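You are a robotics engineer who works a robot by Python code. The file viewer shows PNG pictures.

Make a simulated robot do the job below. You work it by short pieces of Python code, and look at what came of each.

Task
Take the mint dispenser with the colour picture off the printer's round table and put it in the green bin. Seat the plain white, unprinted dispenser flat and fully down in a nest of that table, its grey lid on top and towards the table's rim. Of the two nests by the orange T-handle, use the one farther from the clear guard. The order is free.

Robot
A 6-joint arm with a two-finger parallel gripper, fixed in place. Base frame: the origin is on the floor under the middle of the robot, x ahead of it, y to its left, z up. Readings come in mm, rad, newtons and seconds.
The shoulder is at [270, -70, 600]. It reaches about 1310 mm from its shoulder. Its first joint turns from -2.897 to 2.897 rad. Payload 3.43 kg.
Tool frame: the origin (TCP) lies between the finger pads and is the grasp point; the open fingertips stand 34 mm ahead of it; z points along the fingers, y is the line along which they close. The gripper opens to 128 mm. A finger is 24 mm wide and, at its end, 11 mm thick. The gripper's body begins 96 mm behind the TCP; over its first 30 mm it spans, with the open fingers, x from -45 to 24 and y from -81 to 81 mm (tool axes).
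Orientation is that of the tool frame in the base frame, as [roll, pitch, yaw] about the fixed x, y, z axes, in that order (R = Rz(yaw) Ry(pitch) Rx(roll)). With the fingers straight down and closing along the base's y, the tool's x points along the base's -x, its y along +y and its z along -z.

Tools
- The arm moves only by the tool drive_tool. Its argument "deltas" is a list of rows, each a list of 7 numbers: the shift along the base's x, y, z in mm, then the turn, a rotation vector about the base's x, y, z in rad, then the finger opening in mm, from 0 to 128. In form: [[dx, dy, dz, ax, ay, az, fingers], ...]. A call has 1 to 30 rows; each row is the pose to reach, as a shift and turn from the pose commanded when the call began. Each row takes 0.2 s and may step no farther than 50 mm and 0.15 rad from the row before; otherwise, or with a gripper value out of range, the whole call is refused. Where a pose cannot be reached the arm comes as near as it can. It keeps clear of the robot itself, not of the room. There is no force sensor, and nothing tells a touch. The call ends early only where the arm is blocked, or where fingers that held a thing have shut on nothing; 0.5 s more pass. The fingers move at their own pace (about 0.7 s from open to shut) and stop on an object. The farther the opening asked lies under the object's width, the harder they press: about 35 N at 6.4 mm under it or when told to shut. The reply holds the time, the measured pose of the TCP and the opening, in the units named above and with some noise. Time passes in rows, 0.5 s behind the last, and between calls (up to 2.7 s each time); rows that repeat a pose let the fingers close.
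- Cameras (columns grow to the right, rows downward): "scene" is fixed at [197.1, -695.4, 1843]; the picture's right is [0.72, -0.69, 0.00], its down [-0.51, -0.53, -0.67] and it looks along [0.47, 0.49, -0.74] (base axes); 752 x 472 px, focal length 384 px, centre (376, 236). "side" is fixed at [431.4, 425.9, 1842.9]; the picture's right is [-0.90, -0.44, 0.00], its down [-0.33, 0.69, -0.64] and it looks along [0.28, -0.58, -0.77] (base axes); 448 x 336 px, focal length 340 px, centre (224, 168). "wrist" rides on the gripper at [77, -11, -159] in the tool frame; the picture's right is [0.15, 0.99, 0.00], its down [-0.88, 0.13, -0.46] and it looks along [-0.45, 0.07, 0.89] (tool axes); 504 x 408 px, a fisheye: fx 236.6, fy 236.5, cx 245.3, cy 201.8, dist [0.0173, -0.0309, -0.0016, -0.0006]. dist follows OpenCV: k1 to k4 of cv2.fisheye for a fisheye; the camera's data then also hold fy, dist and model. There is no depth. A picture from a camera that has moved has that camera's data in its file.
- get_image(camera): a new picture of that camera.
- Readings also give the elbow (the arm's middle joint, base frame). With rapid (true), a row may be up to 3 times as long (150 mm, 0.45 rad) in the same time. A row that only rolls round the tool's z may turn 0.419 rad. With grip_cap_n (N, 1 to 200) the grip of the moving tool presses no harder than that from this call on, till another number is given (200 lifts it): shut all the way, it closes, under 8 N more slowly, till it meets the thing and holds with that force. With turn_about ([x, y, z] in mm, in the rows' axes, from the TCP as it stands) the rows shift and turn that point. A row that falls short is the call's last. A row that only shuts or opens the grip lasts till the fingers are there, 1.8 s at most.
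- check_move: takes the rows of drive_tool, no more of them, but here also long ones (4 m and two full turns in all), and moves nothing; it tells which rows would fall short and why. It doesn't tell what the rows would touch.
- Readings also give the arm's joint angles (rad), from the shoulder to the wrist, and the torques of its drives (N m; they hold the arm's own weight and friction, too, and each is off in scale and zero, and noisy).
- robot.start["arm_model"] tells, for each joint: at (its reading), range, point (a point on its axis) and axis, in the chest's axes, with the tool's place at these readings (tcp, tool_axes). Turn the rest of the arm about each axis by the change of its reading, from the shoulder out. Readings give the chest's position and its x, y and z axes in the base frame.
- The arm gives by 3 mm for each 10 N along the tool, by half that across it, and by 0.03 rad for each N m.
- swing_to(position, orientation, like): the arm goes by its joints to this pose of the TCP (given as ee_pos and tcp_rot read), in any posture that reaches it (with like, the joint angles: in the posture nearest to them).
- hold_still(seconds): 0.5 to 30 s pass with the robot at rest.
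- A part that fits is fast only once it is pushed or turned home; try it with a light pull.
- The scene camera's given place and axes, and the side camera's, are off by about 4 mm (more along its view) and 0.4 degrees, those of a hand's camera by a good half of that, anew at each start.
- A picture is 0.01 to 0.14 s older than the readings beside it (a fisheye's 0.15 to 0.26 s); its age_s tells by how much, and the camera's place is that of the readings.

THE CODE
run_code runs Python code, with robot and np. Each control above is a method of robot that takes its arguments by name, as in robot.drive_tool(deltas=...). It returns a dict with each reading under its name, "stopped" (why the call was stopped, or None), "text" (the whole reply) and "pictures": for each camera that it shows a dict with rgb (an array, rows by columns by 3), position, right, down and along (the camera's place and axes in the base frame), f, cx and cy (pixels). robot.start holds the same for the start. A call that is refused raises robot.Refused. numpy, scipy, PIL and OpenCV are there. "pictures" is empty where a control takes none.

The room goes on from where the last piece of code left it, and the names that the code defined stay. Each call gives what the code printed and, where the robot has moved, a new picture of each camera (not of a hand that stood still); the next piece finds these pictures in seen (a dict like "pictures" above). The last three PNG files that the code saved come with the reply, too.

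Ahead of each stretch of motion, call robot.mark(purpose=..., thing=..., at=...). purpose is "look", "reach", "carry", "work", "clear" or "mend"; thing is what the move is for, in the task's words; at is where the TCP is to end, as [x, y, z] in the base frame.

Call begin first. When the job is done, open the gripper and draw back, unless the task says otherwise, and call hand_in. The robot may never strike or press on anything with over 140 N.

Request:
begin()

```text
The code runs in /workdir/runs/start0.
time_s: 0.0
ee_pos: [966.4, -265.7, 926.2]
tcp_rot: [3.141, -0.001, 3.141]
gripper_width: 128.0
joint angles: [0.274, 0.342, 0.0, 1.204, 0.0, 1.593, -0.274]
joint torques: [-0.2, -45.78, 1.05, -17.0, -0.17, -0.01, -0.28]
elbow: [494.5, -132.5, 1124.8]
chest position: [271.1, -0.3, 597.9]
chest axes: [[1.0, 0.0, -0.0019], [0.0, 1.0, 0.0013], [0.0019, -0.0013, 1.0]]
at 0 s; pictures: scene, wrist, side
```

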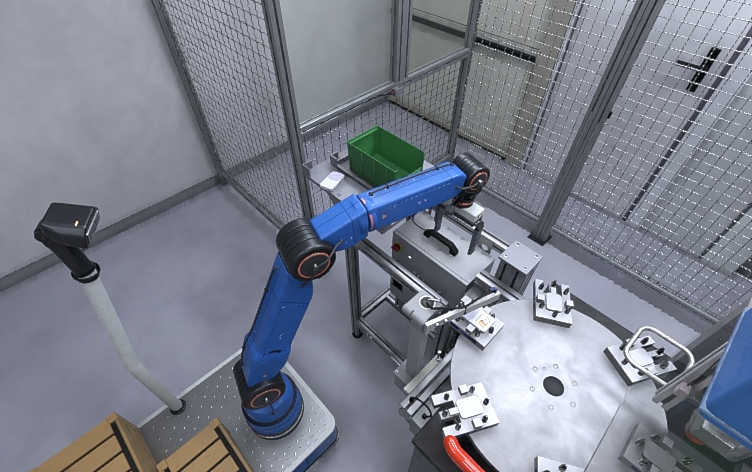

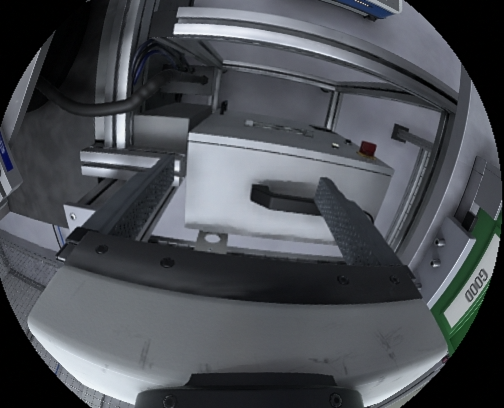

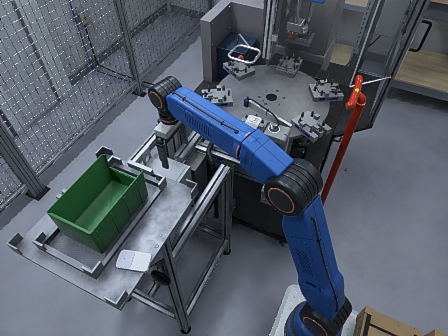

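```python
from PIL import Image
import cv2, json
st=robot.start
print(st.keys())
for k,v in st.items():
    if k not in('pictures','text'): print(k,v)
for n,p in st['pictures'].items():
    print(n,{k:(v if k!='rgb' else v.shape) for k,v in p.items()})
def crop(p,box,s,name,interp=cv2.INTER_CUBIC):
    im=p['rgb'] if isinstance(p,dict) else p
    x0,y0,x1,y1=box
    c=cv2.resize(np.ascontiguousarray(im[y0:y1,x0:x1]),None,fx=s,fy=s,interpolation=interp)
    Image.fromarray(c).save(name)
P=st['pictures']
crop(P['scene'],(390,230,752,472),4,'a.png')
crop(P['side'],(170,0,420,190),5,'b.png')
crop(P['side'],(0,130,220,336),5,'c.png')
```

```text
dict_keys(['stopped', 'text', 'time_s', 'ee_pos', 'tcp_rot', 'gripper_width', 'joint angles', 'joint torques', 'elbow', 'chest position', 'chest axes', 'pictures', 'arm_model'])
stopped None
time_s 0.0
ee_pos [966.4, -265.7, 926.2]
tcp_rot [3.141, -0.001, 3.141]
gripper_width 128.0
joint angles [0.274, 0.342, 0.0, 1.204, 0.0, 1.593, -0.274]
joint torques [-0.2, -45.78, 1.05, -17.0, -0.17, -0.01, -0.28]
elbow [494.5, -132.5, 1124.8]
chest position [271.1, -0.3, 597.9]
chest axes [[1.0, 0.0, -0.0019], [0.0, 1.0, 0.0013], [0.0019, -0.0013, 1.0]]
arm_model {'at': [0.27332, 0.34278, 0.0, 1.20463, -0.00017, 1.59331, -0.27332], 'range': [[-2.86234, 2.86234], [-1.46608, 2.05949], [0.0, 0.0], [0.03491, 2.56563], [-2.86234, 2.86234], [-2.00713, 2.00713], [-3.00197, 3.00197]], 'point': [[-0.8, -69.4, -163.2], [-1.1, -69.2, 1.8], [54.1, -84.6, 163.7], [223.8, -131.9, 526.3], [372.9, -173.7, 575.2], [692.0, -263.2, 583.7], [692.2, -263.3, 513.7]], 'axis': [[0.0019, -0.0013, -1.0], [0.27, 0.9629, -0.0007], [0.0, 0.0, 0.0], [0.27, 0.9629, -0.0007], [0.9626, -0.2699, 0.0257], [0.27, 0.9629, -0.0008], [0.0028, -0.0016, -1.0]], 'slides': [False, False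, False, False, False, False, False], 'tcp': [692.7, -263.6, 332.7], 'tool_axes': [[-1.0, 0.0, -0.0028], [0.0, 1.0, -0.0016], [0.0028, -0.0016, -1.0]]}
scene {'position': array([ 197.1, -695.4, 1843. ]), 'right': array([ 0.7219, -0.692 ,  0.    ]), 'down': array([-0.5111, -0.5332, -0.6742]), 'along': array([ 0.4665,  0.4867, -0.7386]), 'f': 383.6, 'cx': 376.0, 'cy': 236.0, 'age_s': 0.07, 'rgb': (472, 752, 3)}
wrist {'position': array([ 890. , -276.4, 1084.1]), 'right': array([-1.470e-01,  9.891e-01,  1.000e-04]), 'down': array([0.8805, 0.1308, 0.4557]), 'along': array([ 0.4506,  0.0671, -0.8902]), 'f': 236.6, 'cx': 245.3, 'cy': 201.8, 'fy': 236.5, 'dist': array([ 0.0173, -0.0309, -0.0016, -0.0006]), 'model': 'fisheye', 'age_s': 0.16, 'rgb': (408, 504, 3)}
side {'position': array([ 431.4,  425.9, 1842.9]), 'right': array([-0.8992, -0.4374,  0.    ]), 'down': array([-0.3348,  0.6882, -0.6437]), 'along': array([ 0.2816, -0.5788, -0.7653]), 'f': 340.4, 'cx': 224.0, 'cy': 168.0, 'age_s': 0.116, 'rgb': (336, 448, 3)}
at 0 s; pictures: a.png, b.png, c.png
```

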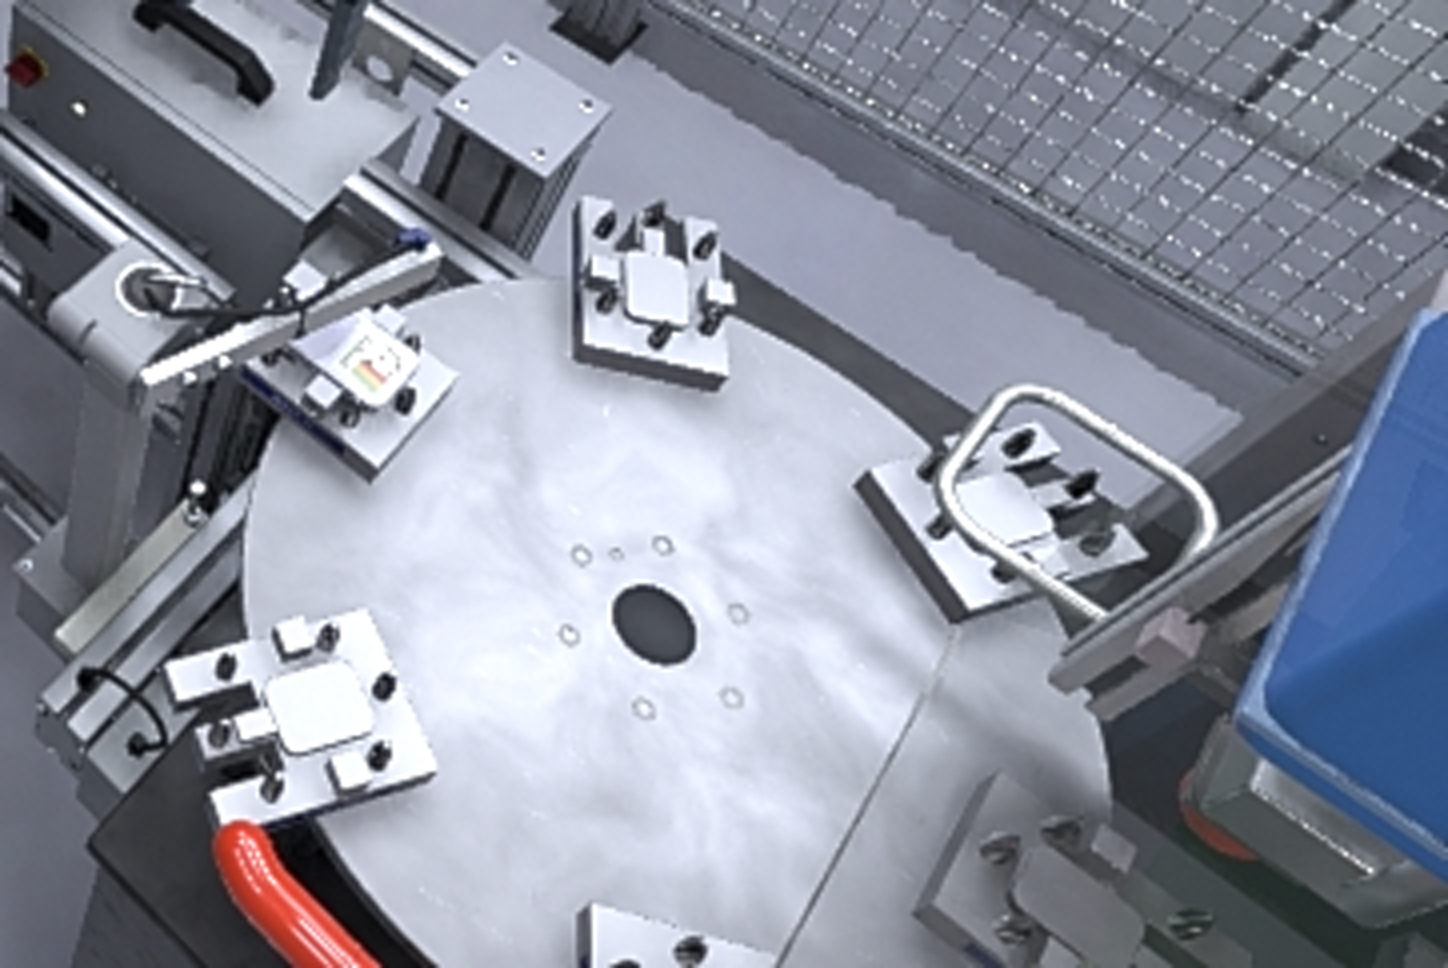

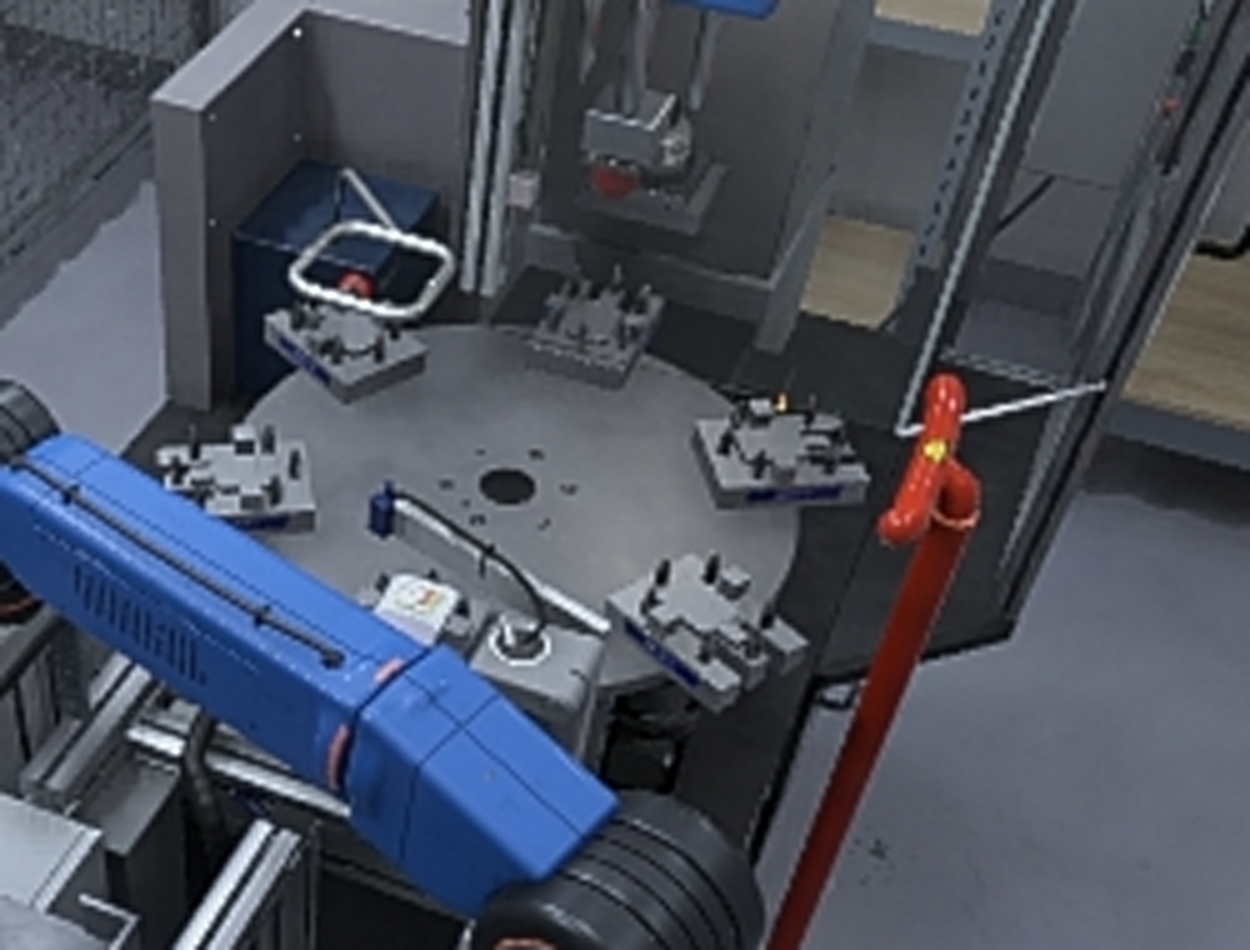

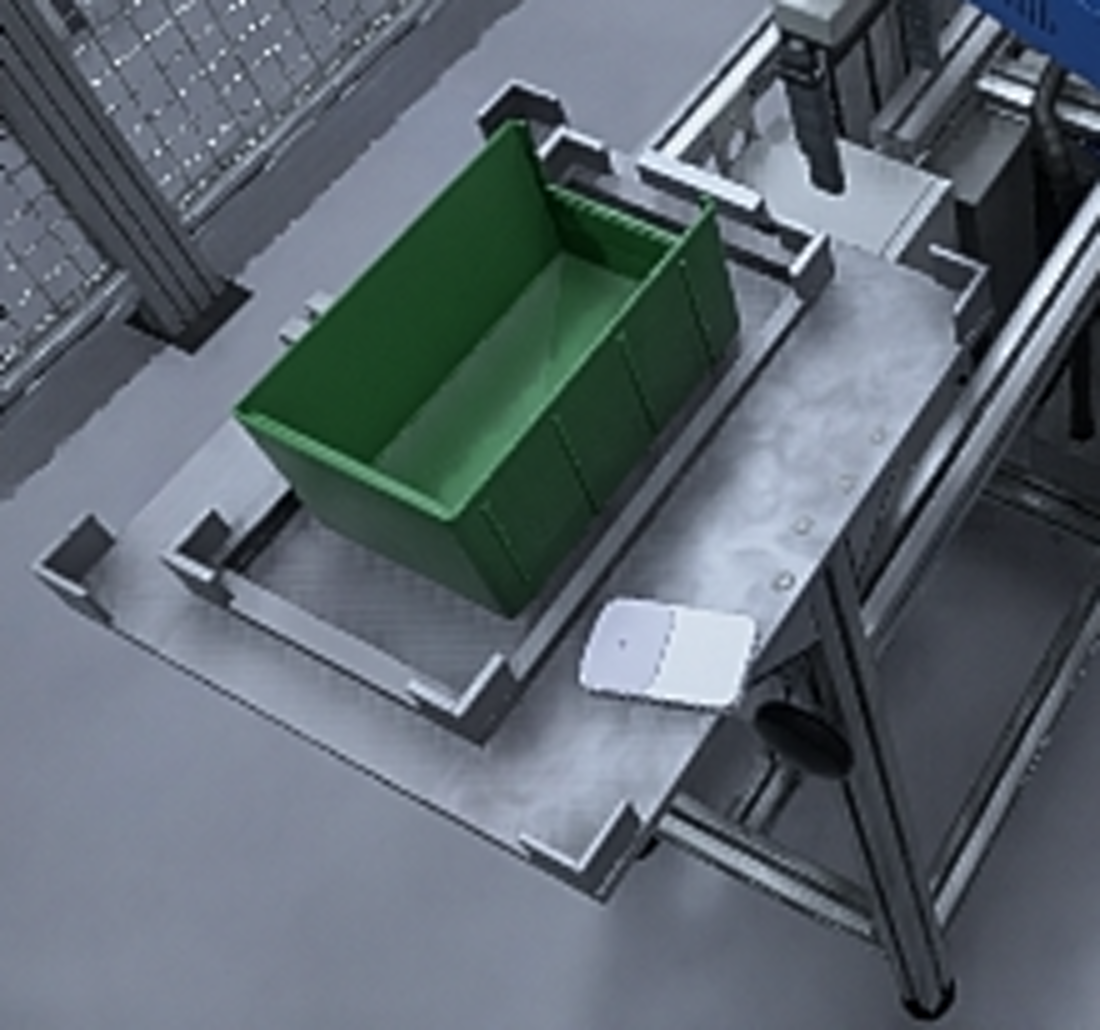

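```python
def avg(cam,n=8):
    ims=[]
    for i in range(n):
        r=robot.get_image(camera=cam)
        p=r['pictures'][cam]; ims.append(p['rgb'].astype(np.float32))
    q=dict(p); q['rgb']=np.clip(np.mean(ims,0)+.5,0,255).astype(np.uint8); q['f32']=np.mean(ims,0)
    return q
S0=avg('scene'); D0=avg('side'); W0=avg('wrist',4)
def gcrop(p,box,s,name,step=10,gamma=1.0,marks=None):
    im=p['rgb'] if isinstance(p,dict) else p
    x0,y0,x1,y1=box
    c=cv2.resize(np.ascontiguousarray(im[y0:y1,x0:x1]),None,fx=s,fy=s,interpolation=cv2.INTER_CUBIC)
    if gamma!=1: c=(255*(c/255.)**gamma).astype(np.uint8)
    c=np.ascontiguousarray(c)
    # pixel coordinate: centre of pixel i is i
    for x in range((x0//step+1)*step,x1,step):
        X=int((x-x0+.5)*s); cv2.line(c,(X,0),(X,8),(255,255,0),1); cv2.putText(c,str(x),(X-12,20),0,0.4,(255,255,0),1)
    for y in range((y0//step+1)*step,y1,step):
        Y=int((y-y0+.5)*s); cv2.line(c,(0,Y),(8,Y),(255,255,0),1); cv2.putText(c,str(y),(10,Y+4),0,0.4,(255,255,0),1)
    if marks is not None:
        for m in marks:
            m=np.atleast_2d(m)
            pts=np.stack([(m[:,0]-x0+.5)*s,(m[:,1]-y0+.5)*s],1)
            if len(pts)==1: cv2.circle(c,tuple(int(v) for v in pts[0]),3,(255,0,0),1)
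            else: cv2.polylines(c,[np.round(pts).astype(np.int32)],False,(255,0,0),1)
    Image.fromarray(c).save(name)
gcrop(S0,(410,275,520,365),12,'a.png')
gcrop(S0,(420,370,510,450),13,'b.png')
gcrop(S0,(295,115,435,215),10,'c.png')
```

```text
at 0 s; pictures: a.png, b.png, c.png
```

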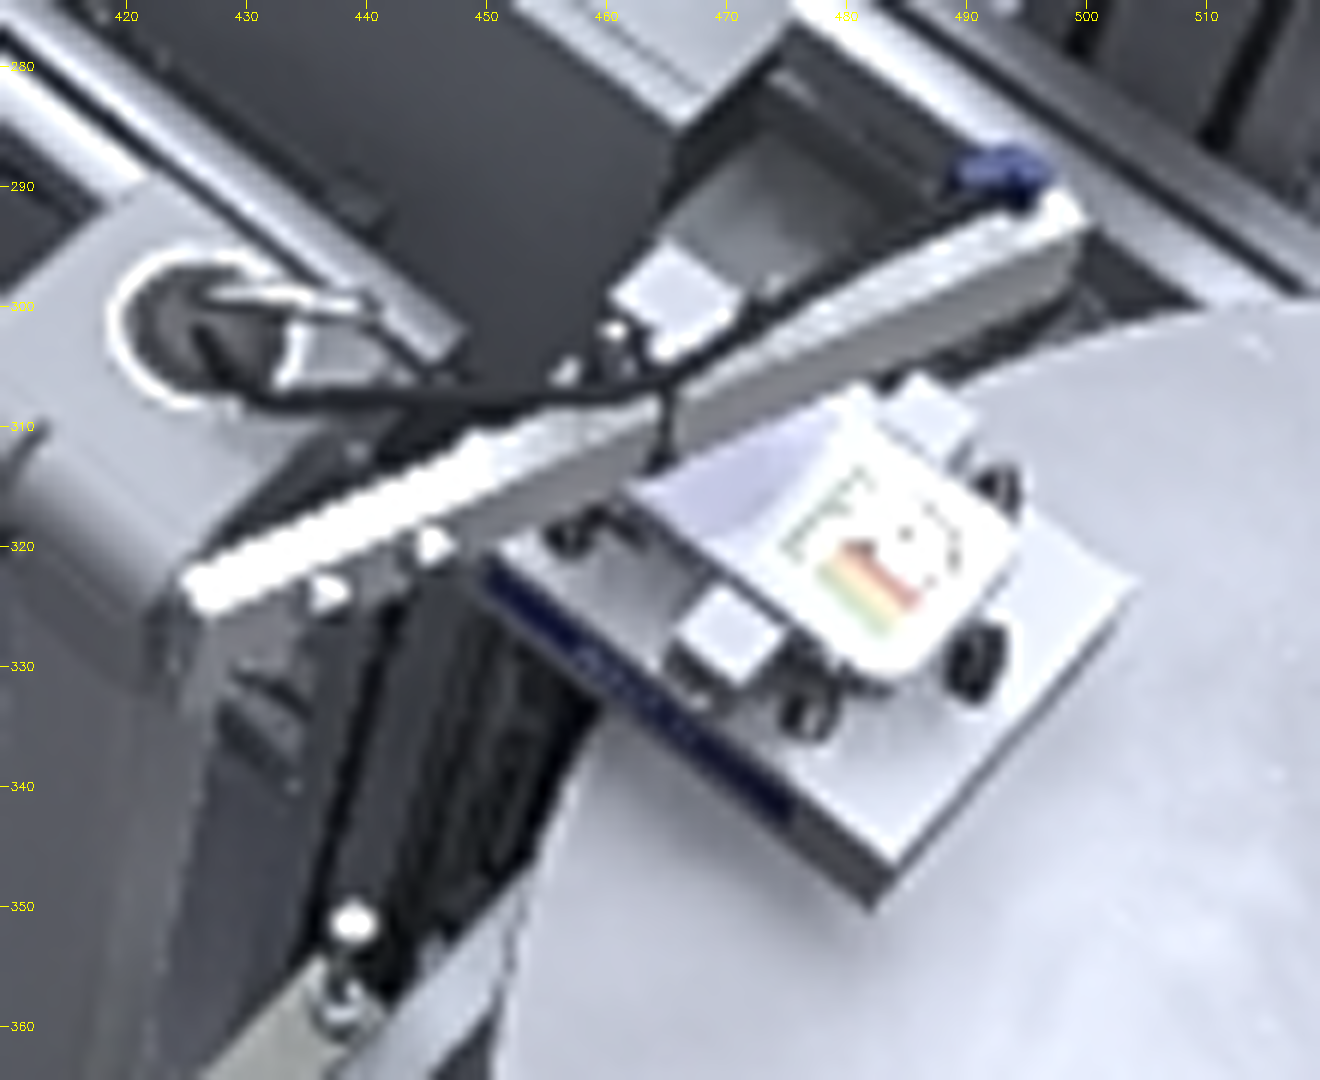

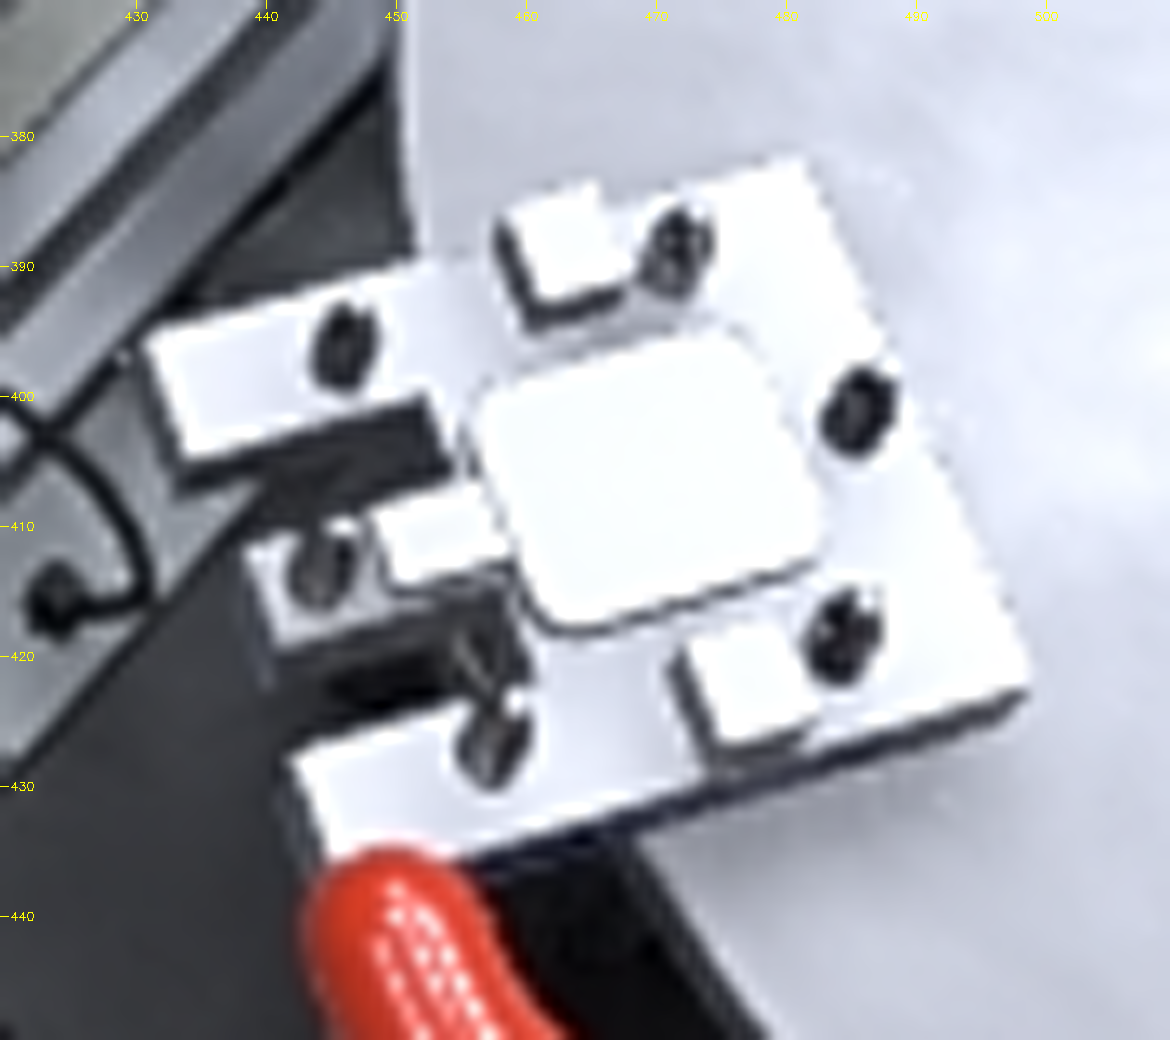

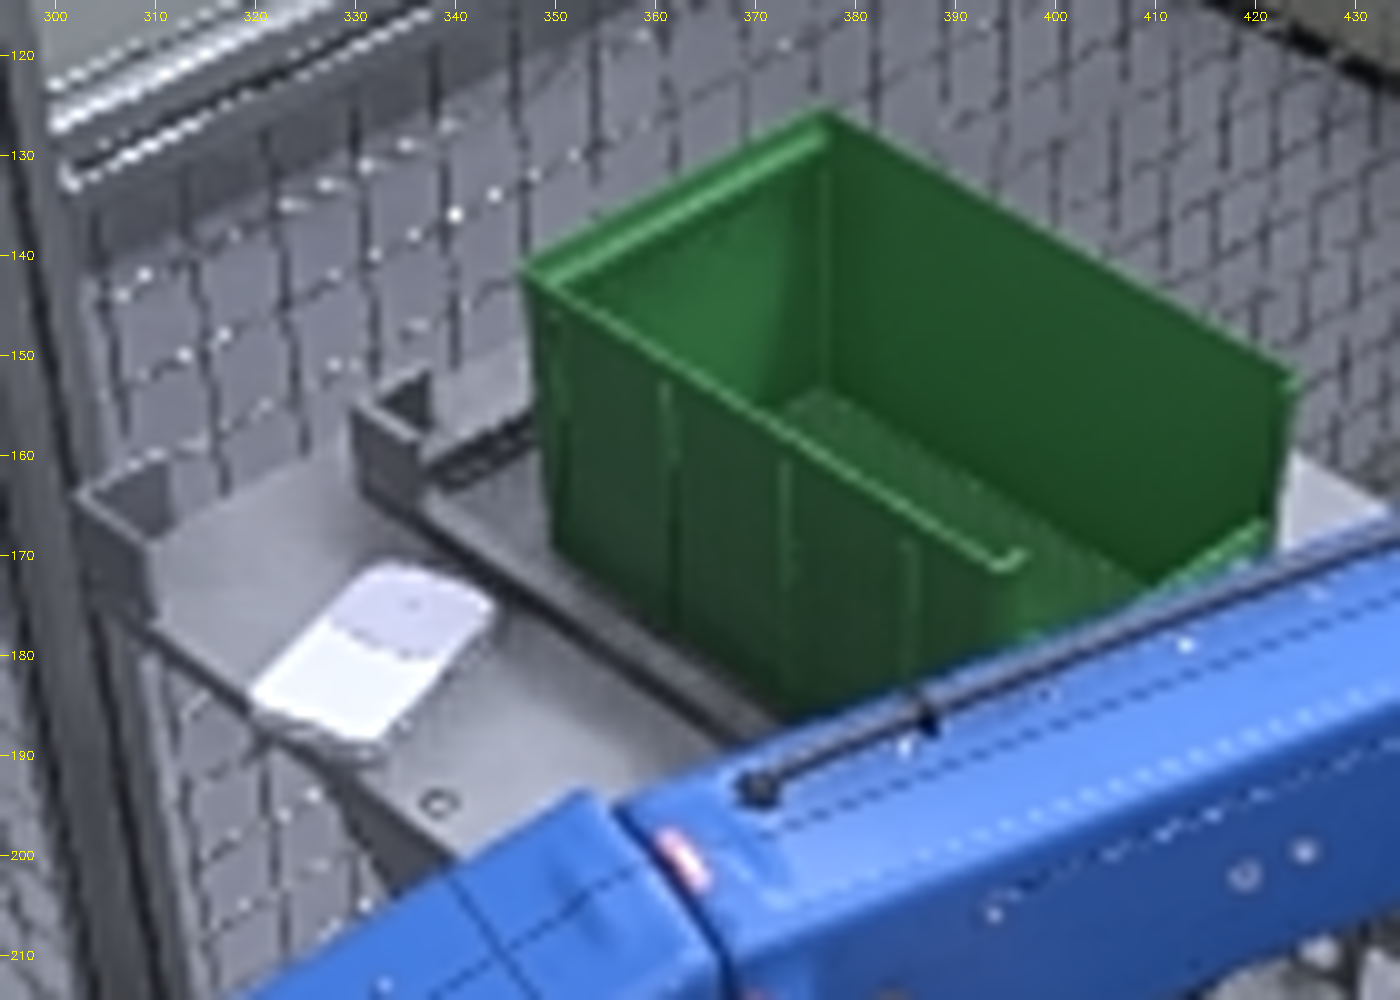

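```python
gcrop(D0,(235,85,340,150),13,'a.png',gamma=.8)
gcrop(D0,(105,235,165,285),20,'b.png')
gcrop(D0,(35,140,165,265),9,'c.png',gamma=.8)
```

```text
at 0 s; pictures: a.png, b.png, c.png
```

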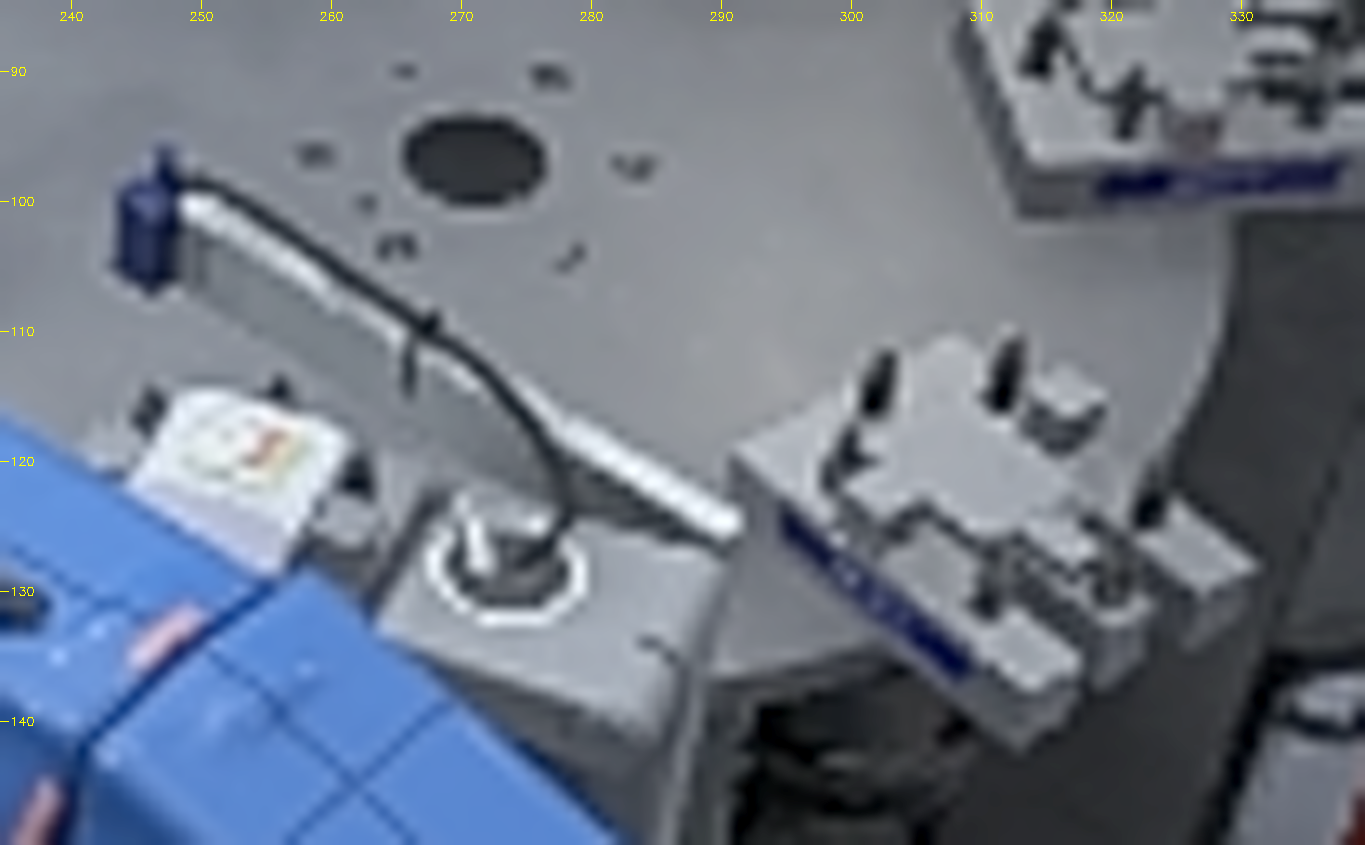

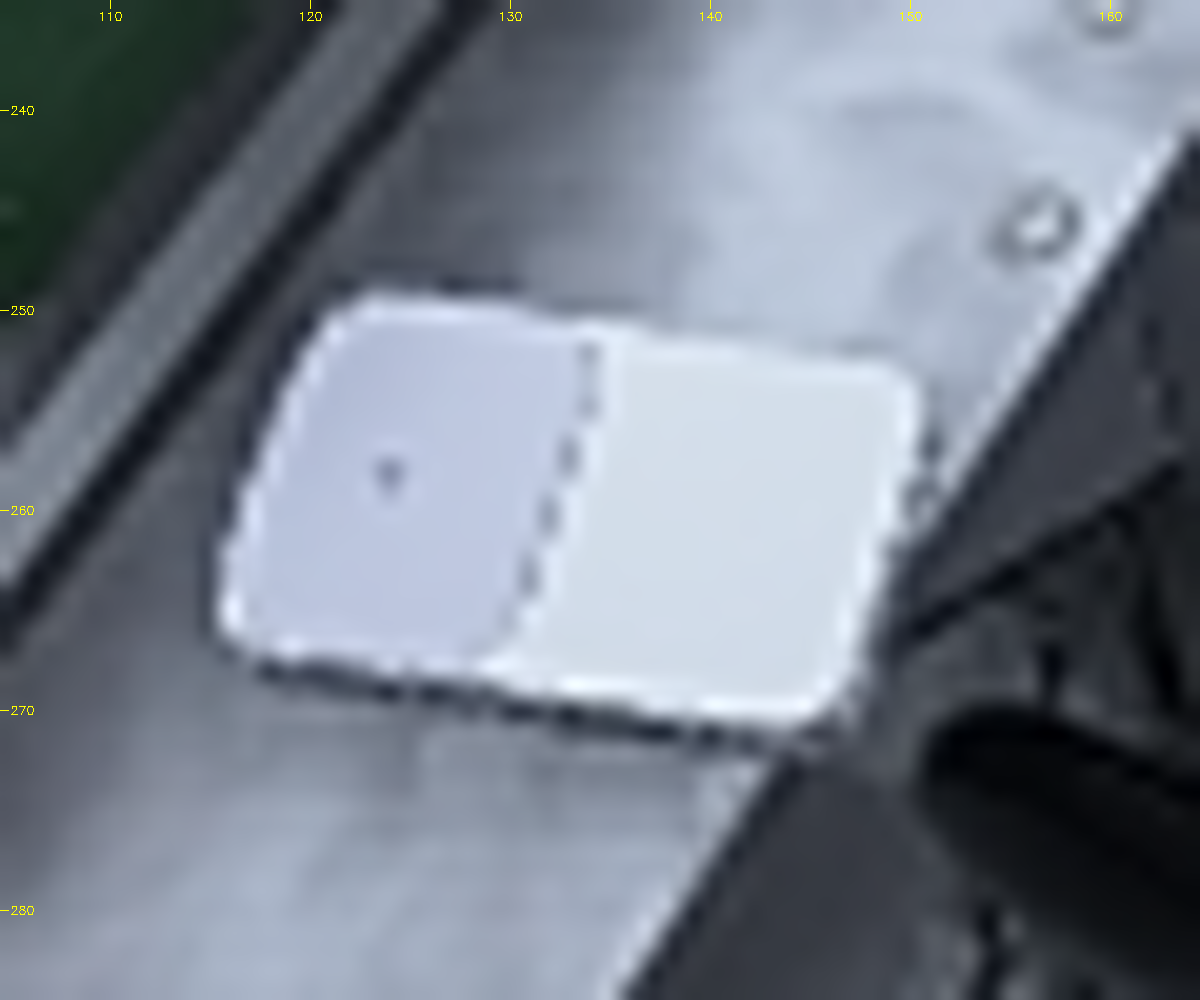

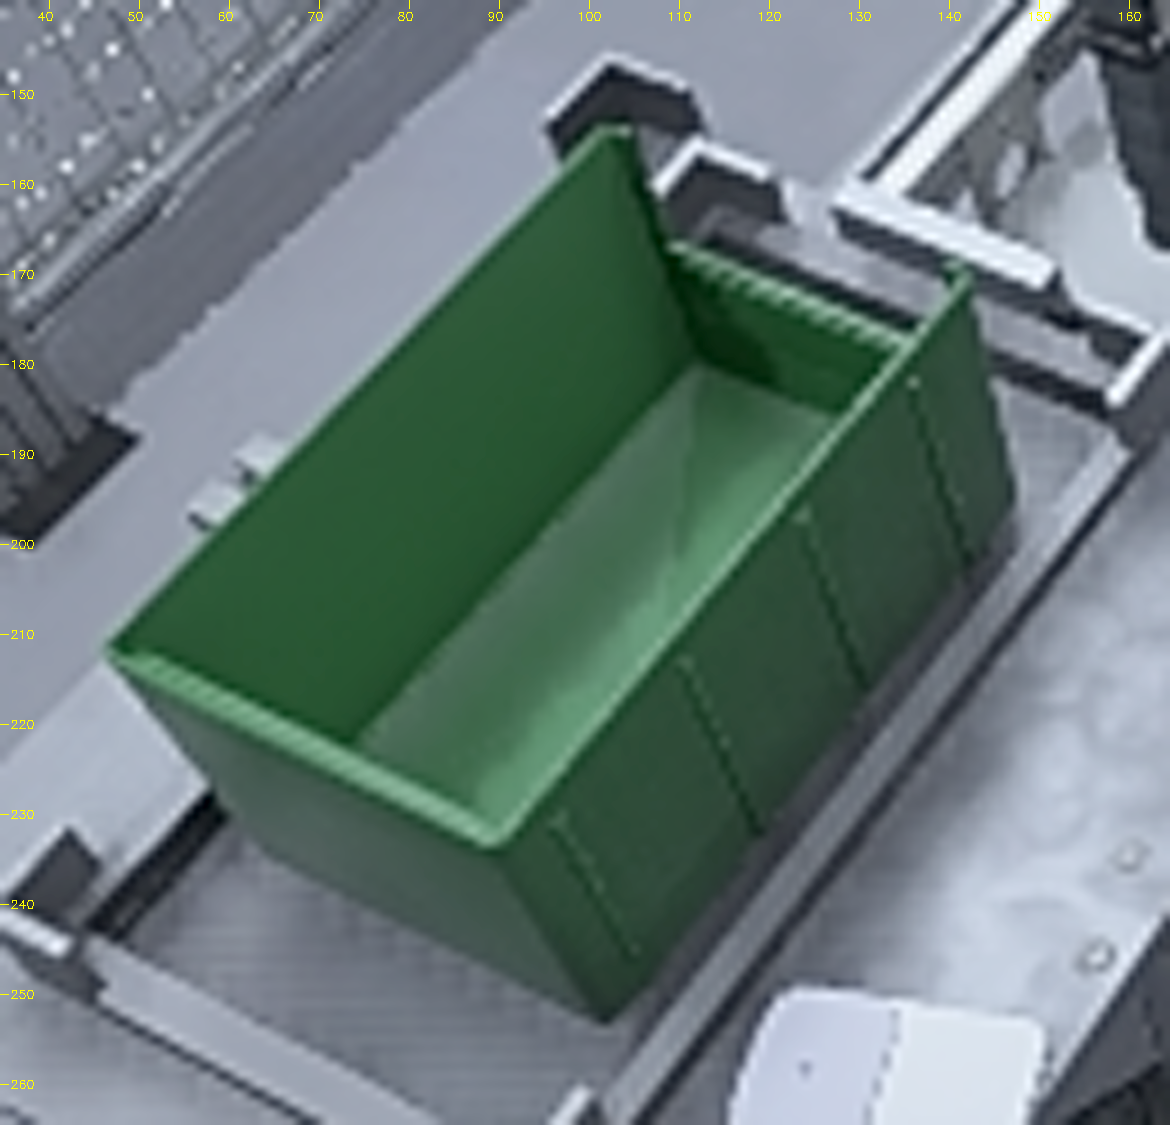

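```python
from scipy.spatial.transform import Rotation as Rot
from scipy.optimize import least_squares
np.set_printoptions(precision=1,suppress=True,linewidth=150)
def ray(p,uv):
    u,v=uv
    if p.get('model')=='fisheye':
        x=(u-p['cx'])/p['f']; y=(v-p['cy'])/p['fy']; rd=np.hypot(x,y); k=p['dist']; t=rd
        for i in range(20):
            f=t*(1+k[0]*t**2+k[1]*t**4+k[2]*t**6+k[3]*t**8)-rd
            df=1+3*k[0]*t**2+5*k[1]*t**4+7*k[2]*t**6+9*k[3]*t**8
            t-=f/df
        s=np.sin(t)/max(rd,1e-9); d=np.array([x*s,y*s,np.cos(t)])
    else:
        d=np.array([(u+.5-p['cx'])/p['f'],(v+.5-p['cy'])/p['f'],1])
    d=d[0]*p['right']+d[1]*p['down']+d[2]*p['along']
    return np.array(p['position'],float),d/np.linalg.norm(d)
def proj(p,X):
    X=np.asarray(X,float); d=X-p['position']
    x=d@p['right'];y=d@p['down'];z=d@p['along']
    if p.get('model')=='fisheye':
        r=np.hypot(x,y); t=np.arctan2(r,z);k=p['dist']
        td=t*(1+k[0]*t**2+k[1]*t**4+k[2]*t**6+k[3]*t**8); s=td/np.maximum(r,1e-9)
        return np.stack([p['cx']+p['f']*x*s,p['cy']+p['fy']*y*s],-1)
    return np.stack([p['cx']-.5+p['f']*x/z,p['cy']-.5+p['f']*y/z],-1)
def tri(*obs):
    A=np.zeros((3,3));b=np.zeros(3)
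    for p,uv in obs:
        o,d=ray(p,uv);M=np.eye(3)-np.outer(d,d);A+=M;b+=M@o
    X=np.linalg.solve(A,b)
    return X,np.array([proj(p,X)-uv for p,uv in obs]).ravel()
def onz(p,uv,z):
    o,d=ray(p,uv);return o+d*(z-o[2])/d[2]
pairs={'hole':((553,385.5),(271,96.8)),
'lid dot':((335.7,174.8),(123.9,258.1)),
'screw':((338.3,194.8),(156.3,245.8)),
'bin c1':((346.5,141.7),(89.5,233.5)),
'bin c2':((376.8,125.3),(46,212)),
'bin c3':((424.5,152),(102,153.3)),
'bin c4':((394.7,171.3),(142.5,170)),
'bin b1':((349.7,169.5),(102,253.3)),
'nest c in-left':((481,381.5),(290.5,119)),
'nest c out-left':((430.7,395.5),(313.8,137.7)),
'nest c out-left2':((434,405),(317.7,135)),
'nest c out-right1':((442,428),(327.3,130.2)),
'block right':((477,422),(316.5,114.8)),
'bar end':((426,324),(291,125)),
'bar tip':((498.5,292),(248.5,100)),
'sensor top':((493,288.5),(245.8,99.5)),
'ring':((426.3,301.7),(273.5,128.3)),
'red':((483,322.5),(254.8,119)),
'blk':((469.7,327.3),(261,124.3)),
}
T={}
for k,(a,b) in pairs.items():
    T[k],e=tri((S0,a),(D0,b));print(k,T[k],e)
def ortho(p,c,half,z,s,name=None,ang=0,gamma=1,marks=None,step=20):
    # top view; picture right = +x rotated by ang, up = +y rotated
    hx,hy=(half,half) if np.isscalar(half) else half
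    xs=(np.arange(int(2*hx*s))+.5)/s-hx; ys=hy-(np.arange(int(2*hy*s))+.5)/s
    X,Y=np.meshgrid(xs,ys); ca,sa=np.cos(ang),np.sin(ang)
    Pw=np.stack([c[0]+ca*X-sa*Y,c[1]+sa*X+ca*Y,np.full_like(X,z)],-1)
    uv=proj(p,Pw).astype(np.float32)
    im=cv2.remap(p['rgb'],uv[...,0],uv[...,1],cv2.INTER_CUBIC)
    if gamma!=1: im=(255*(im/255.)**gamma).astype(np.uint8)
    off=(c[0],c[1]) if ang==0 else (0,0)
    for x in range(int(np.ceil((off[0]-hx)/step))*step,int(off[0]+hx),step):
        U=int((x-off[0]+hx)*s);cv2.line(im,(U,0),(U,8),(255,255,0),1);cv2.putText(im,str(x),(U-12,20),0,.4,(255,255,0),1)
    for y in range(int(np.ceil((off[1]-hy)/step))*step,int(off[1]+hy),step):
        V=int((hy-(y-off[1]))*s);cv2.line(im,(0,V),(8,V),(255,255,0),1);cv2.putText(im,str(y),(10,V+4),0,.4,(255,255,0),1)
    if marks is not None:
        for m in marks:
            m=np.atleast_2d(m)[:,:2]-np.array(c[:2]); lx=ca*m[:,0]+sa*m[:,1]; ly=-sa*m[:,0]+ca*m[:,1]
            pts=np.stack([(lx+hx)*s,(hy-ly)*s],1)
            if len(pts)==1: cv2.circle(im,tuple(int(v) for v in pts[0]),3,(255,0,0),1)
            else: cv2.polylines(im,[np.round(pts).astype(np.int32)],False,(255,0,0),1)
    if name: Image.fromarray(im).save(name)
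    return im
zz=T['lid dot'][2]
Image.fromarray(np.hstack([ortho(S0,T['lid dot']+[-20,0,0],80,zz,4),ortho(D0,T['lid dot']+[-20,0,0],80,zz,4)])).save('a.png')
zz=T['nest c out-left'][2]
Image.fromarray(np.hstack([ortho(S0,(720,-720),(200,240),zz,2,step=40),ortho(D0,(720,-720),(200,240),zz,2,step=40)])).save('b.png')
```

```text
hole [ 763.6 -735.4  903.8] [ 1.  -0.8  0.5  0.5]
lid dot [845.5 181.3 982.5] [ 0.8 -0.8  1.1  1.1]
screw [793.5 106.9 967.2] [ 0.9 -0.7  1.   1. ]
bin c1 [ 914.2  193.9 1082.5] [ 0.8 -0.9  1.1  1.2]
bin c2 [1058.8  194.1 1084.3] [ 0.5 -0.6  0.8  0.8]
bin c3 [1059.7  -35.4 1085.3] [ 0.6 -0.8  0.7  0.9]
bin c4 [ 915.4  -36.6 1082.4] [ 0.5 -0.6  0.6  0.7]
bin b1 [918.5 190.6 962. ] [ 0.8 -0.8  1.1  1.1]
nest c in-left [ 634.8 -609.9  926.2] [ 1.2 -1.   0.7  0.7]
nest c out-left [ 521.6 -547.9  926.9] [ 1.2 -0.9  0.7  0.6]
nest c out-left2 [ 511.4 -567.5  927.6] [ 1.5 -1.2  0.9  0.7]
nest c out-right1 [ 486.1 -611.6  926.1] [ 1.3 -1.   0.7  0.6]
block right [ 546.1 -658.7  943.9] [ 1.4 -1.1  0.7  0.6]
bar end [ 598.1 -451.3 1041.6] [ 1.  -0.8  0.6  0.6]
bar tip [ 789.4 -516.9 1040.8] [-1.   0.9 -0.6 -0.7]
sensor top [ 790.6 -503.1 1047.1] [ 0.7 -0.7  0.4  0.5]
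ring [ 646.2 -410.9 1040. ] [ 1.1 -0.9  0.7  0.7]
red [ 755.3 -523.3  949.1] [ 0.9 -0.8  0.6  0.6]
blk [ 721.6 -507.4  946.8] [ 1.3 -1.2  0.8  0.9]
at 0 s; pictures: a.png, b.png
```

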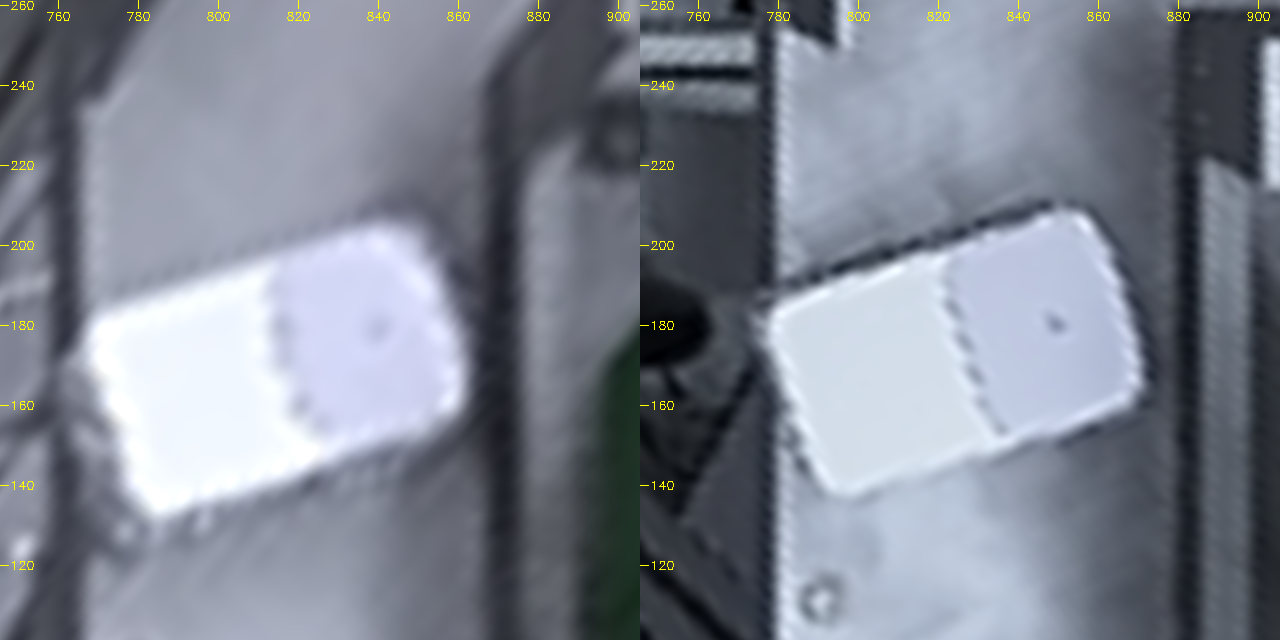

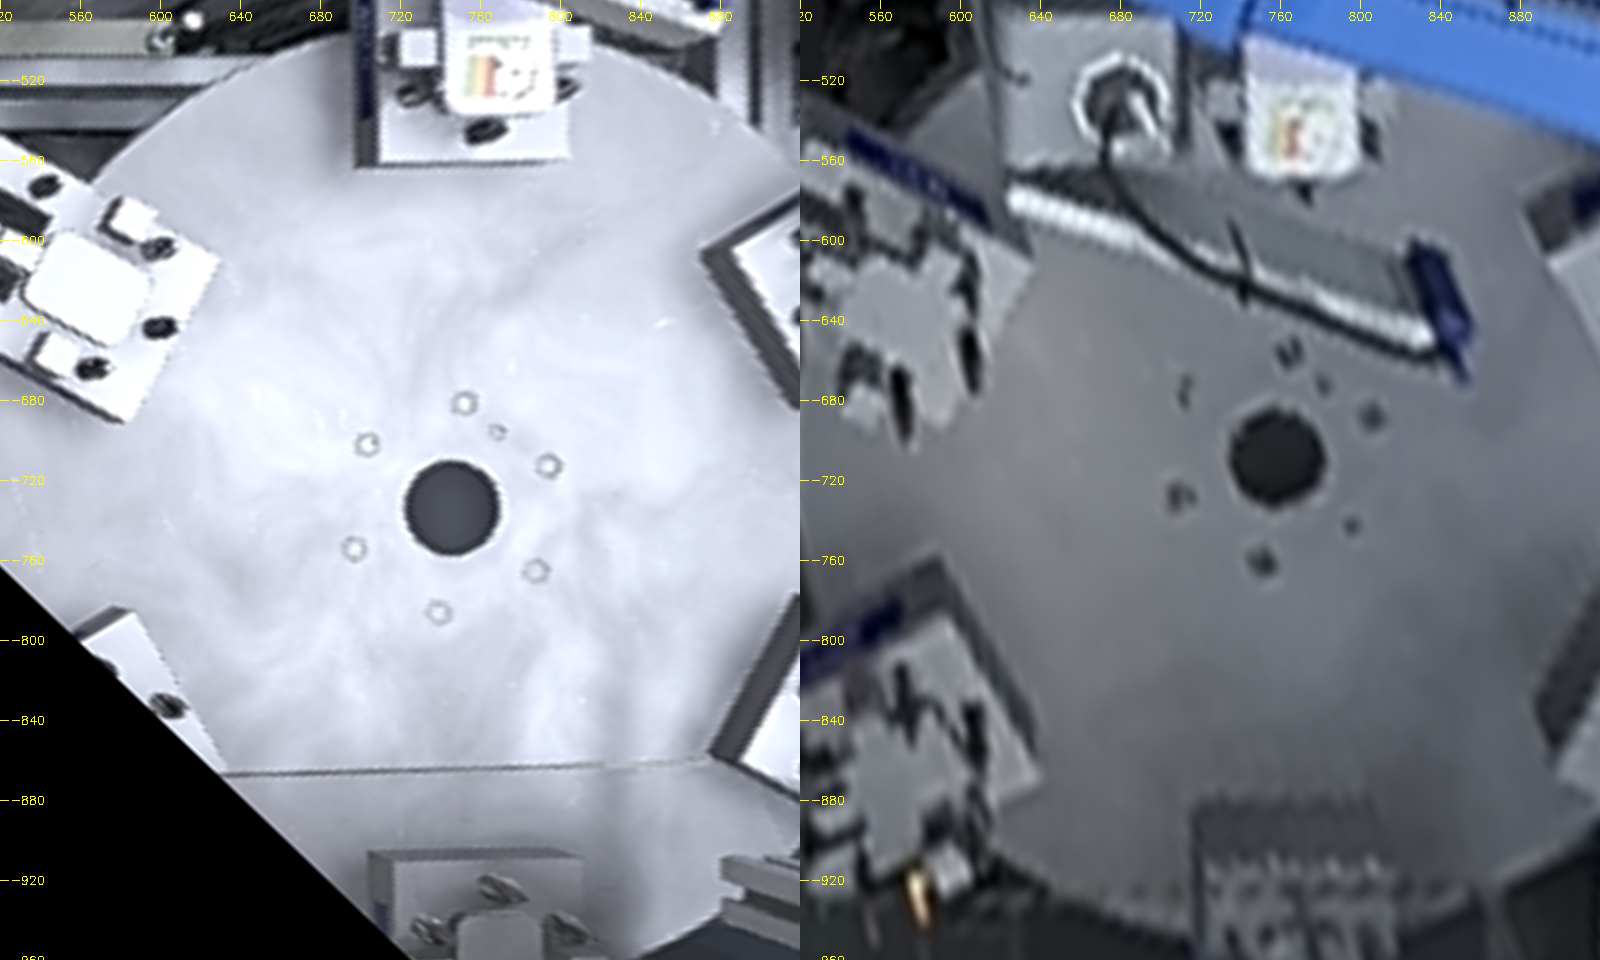

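```python
def Rof(r): return Rot.from_euler('xyz',r['tcp_rot']).as_matrix()
R0=Rof(st);p0=np.array(st['ee_pos'])
def tool2w(pts,p,R): return p+np.asarray(pts,float)@R.T
mk=[]
for sgn in(1,-1):
    mk.append(proj(W0,tool2w([[12,64*sgn,-60],[12,64*sgn,-30],[12,64*sgn,0],[12,64*sgn,34],[-12,64*sgn,34],[-12,64*sgn,0],[-12,64*sgn,-30],[-12,64*sgn,-60]],p0,R0)))
gcrop(W0,(0,0,504,408),3,'a.png',step=20,gamma=.7,marks=mk)
cB=(560,-615)
Image.fromarray(np.hstack([ortho(S0,cB,(70,90),926.5,5,ang=np.radians(60),step=10),ortho(D0,cB,(70,90),926.5,5,ang=np.radians(60),step=10)])).save('b.png')
gcrop(S0,(380,140,560,340),6,'c.png',gamma=.8)
```

```text
at 0 s; pictures: a.png, b.png, c.png
```

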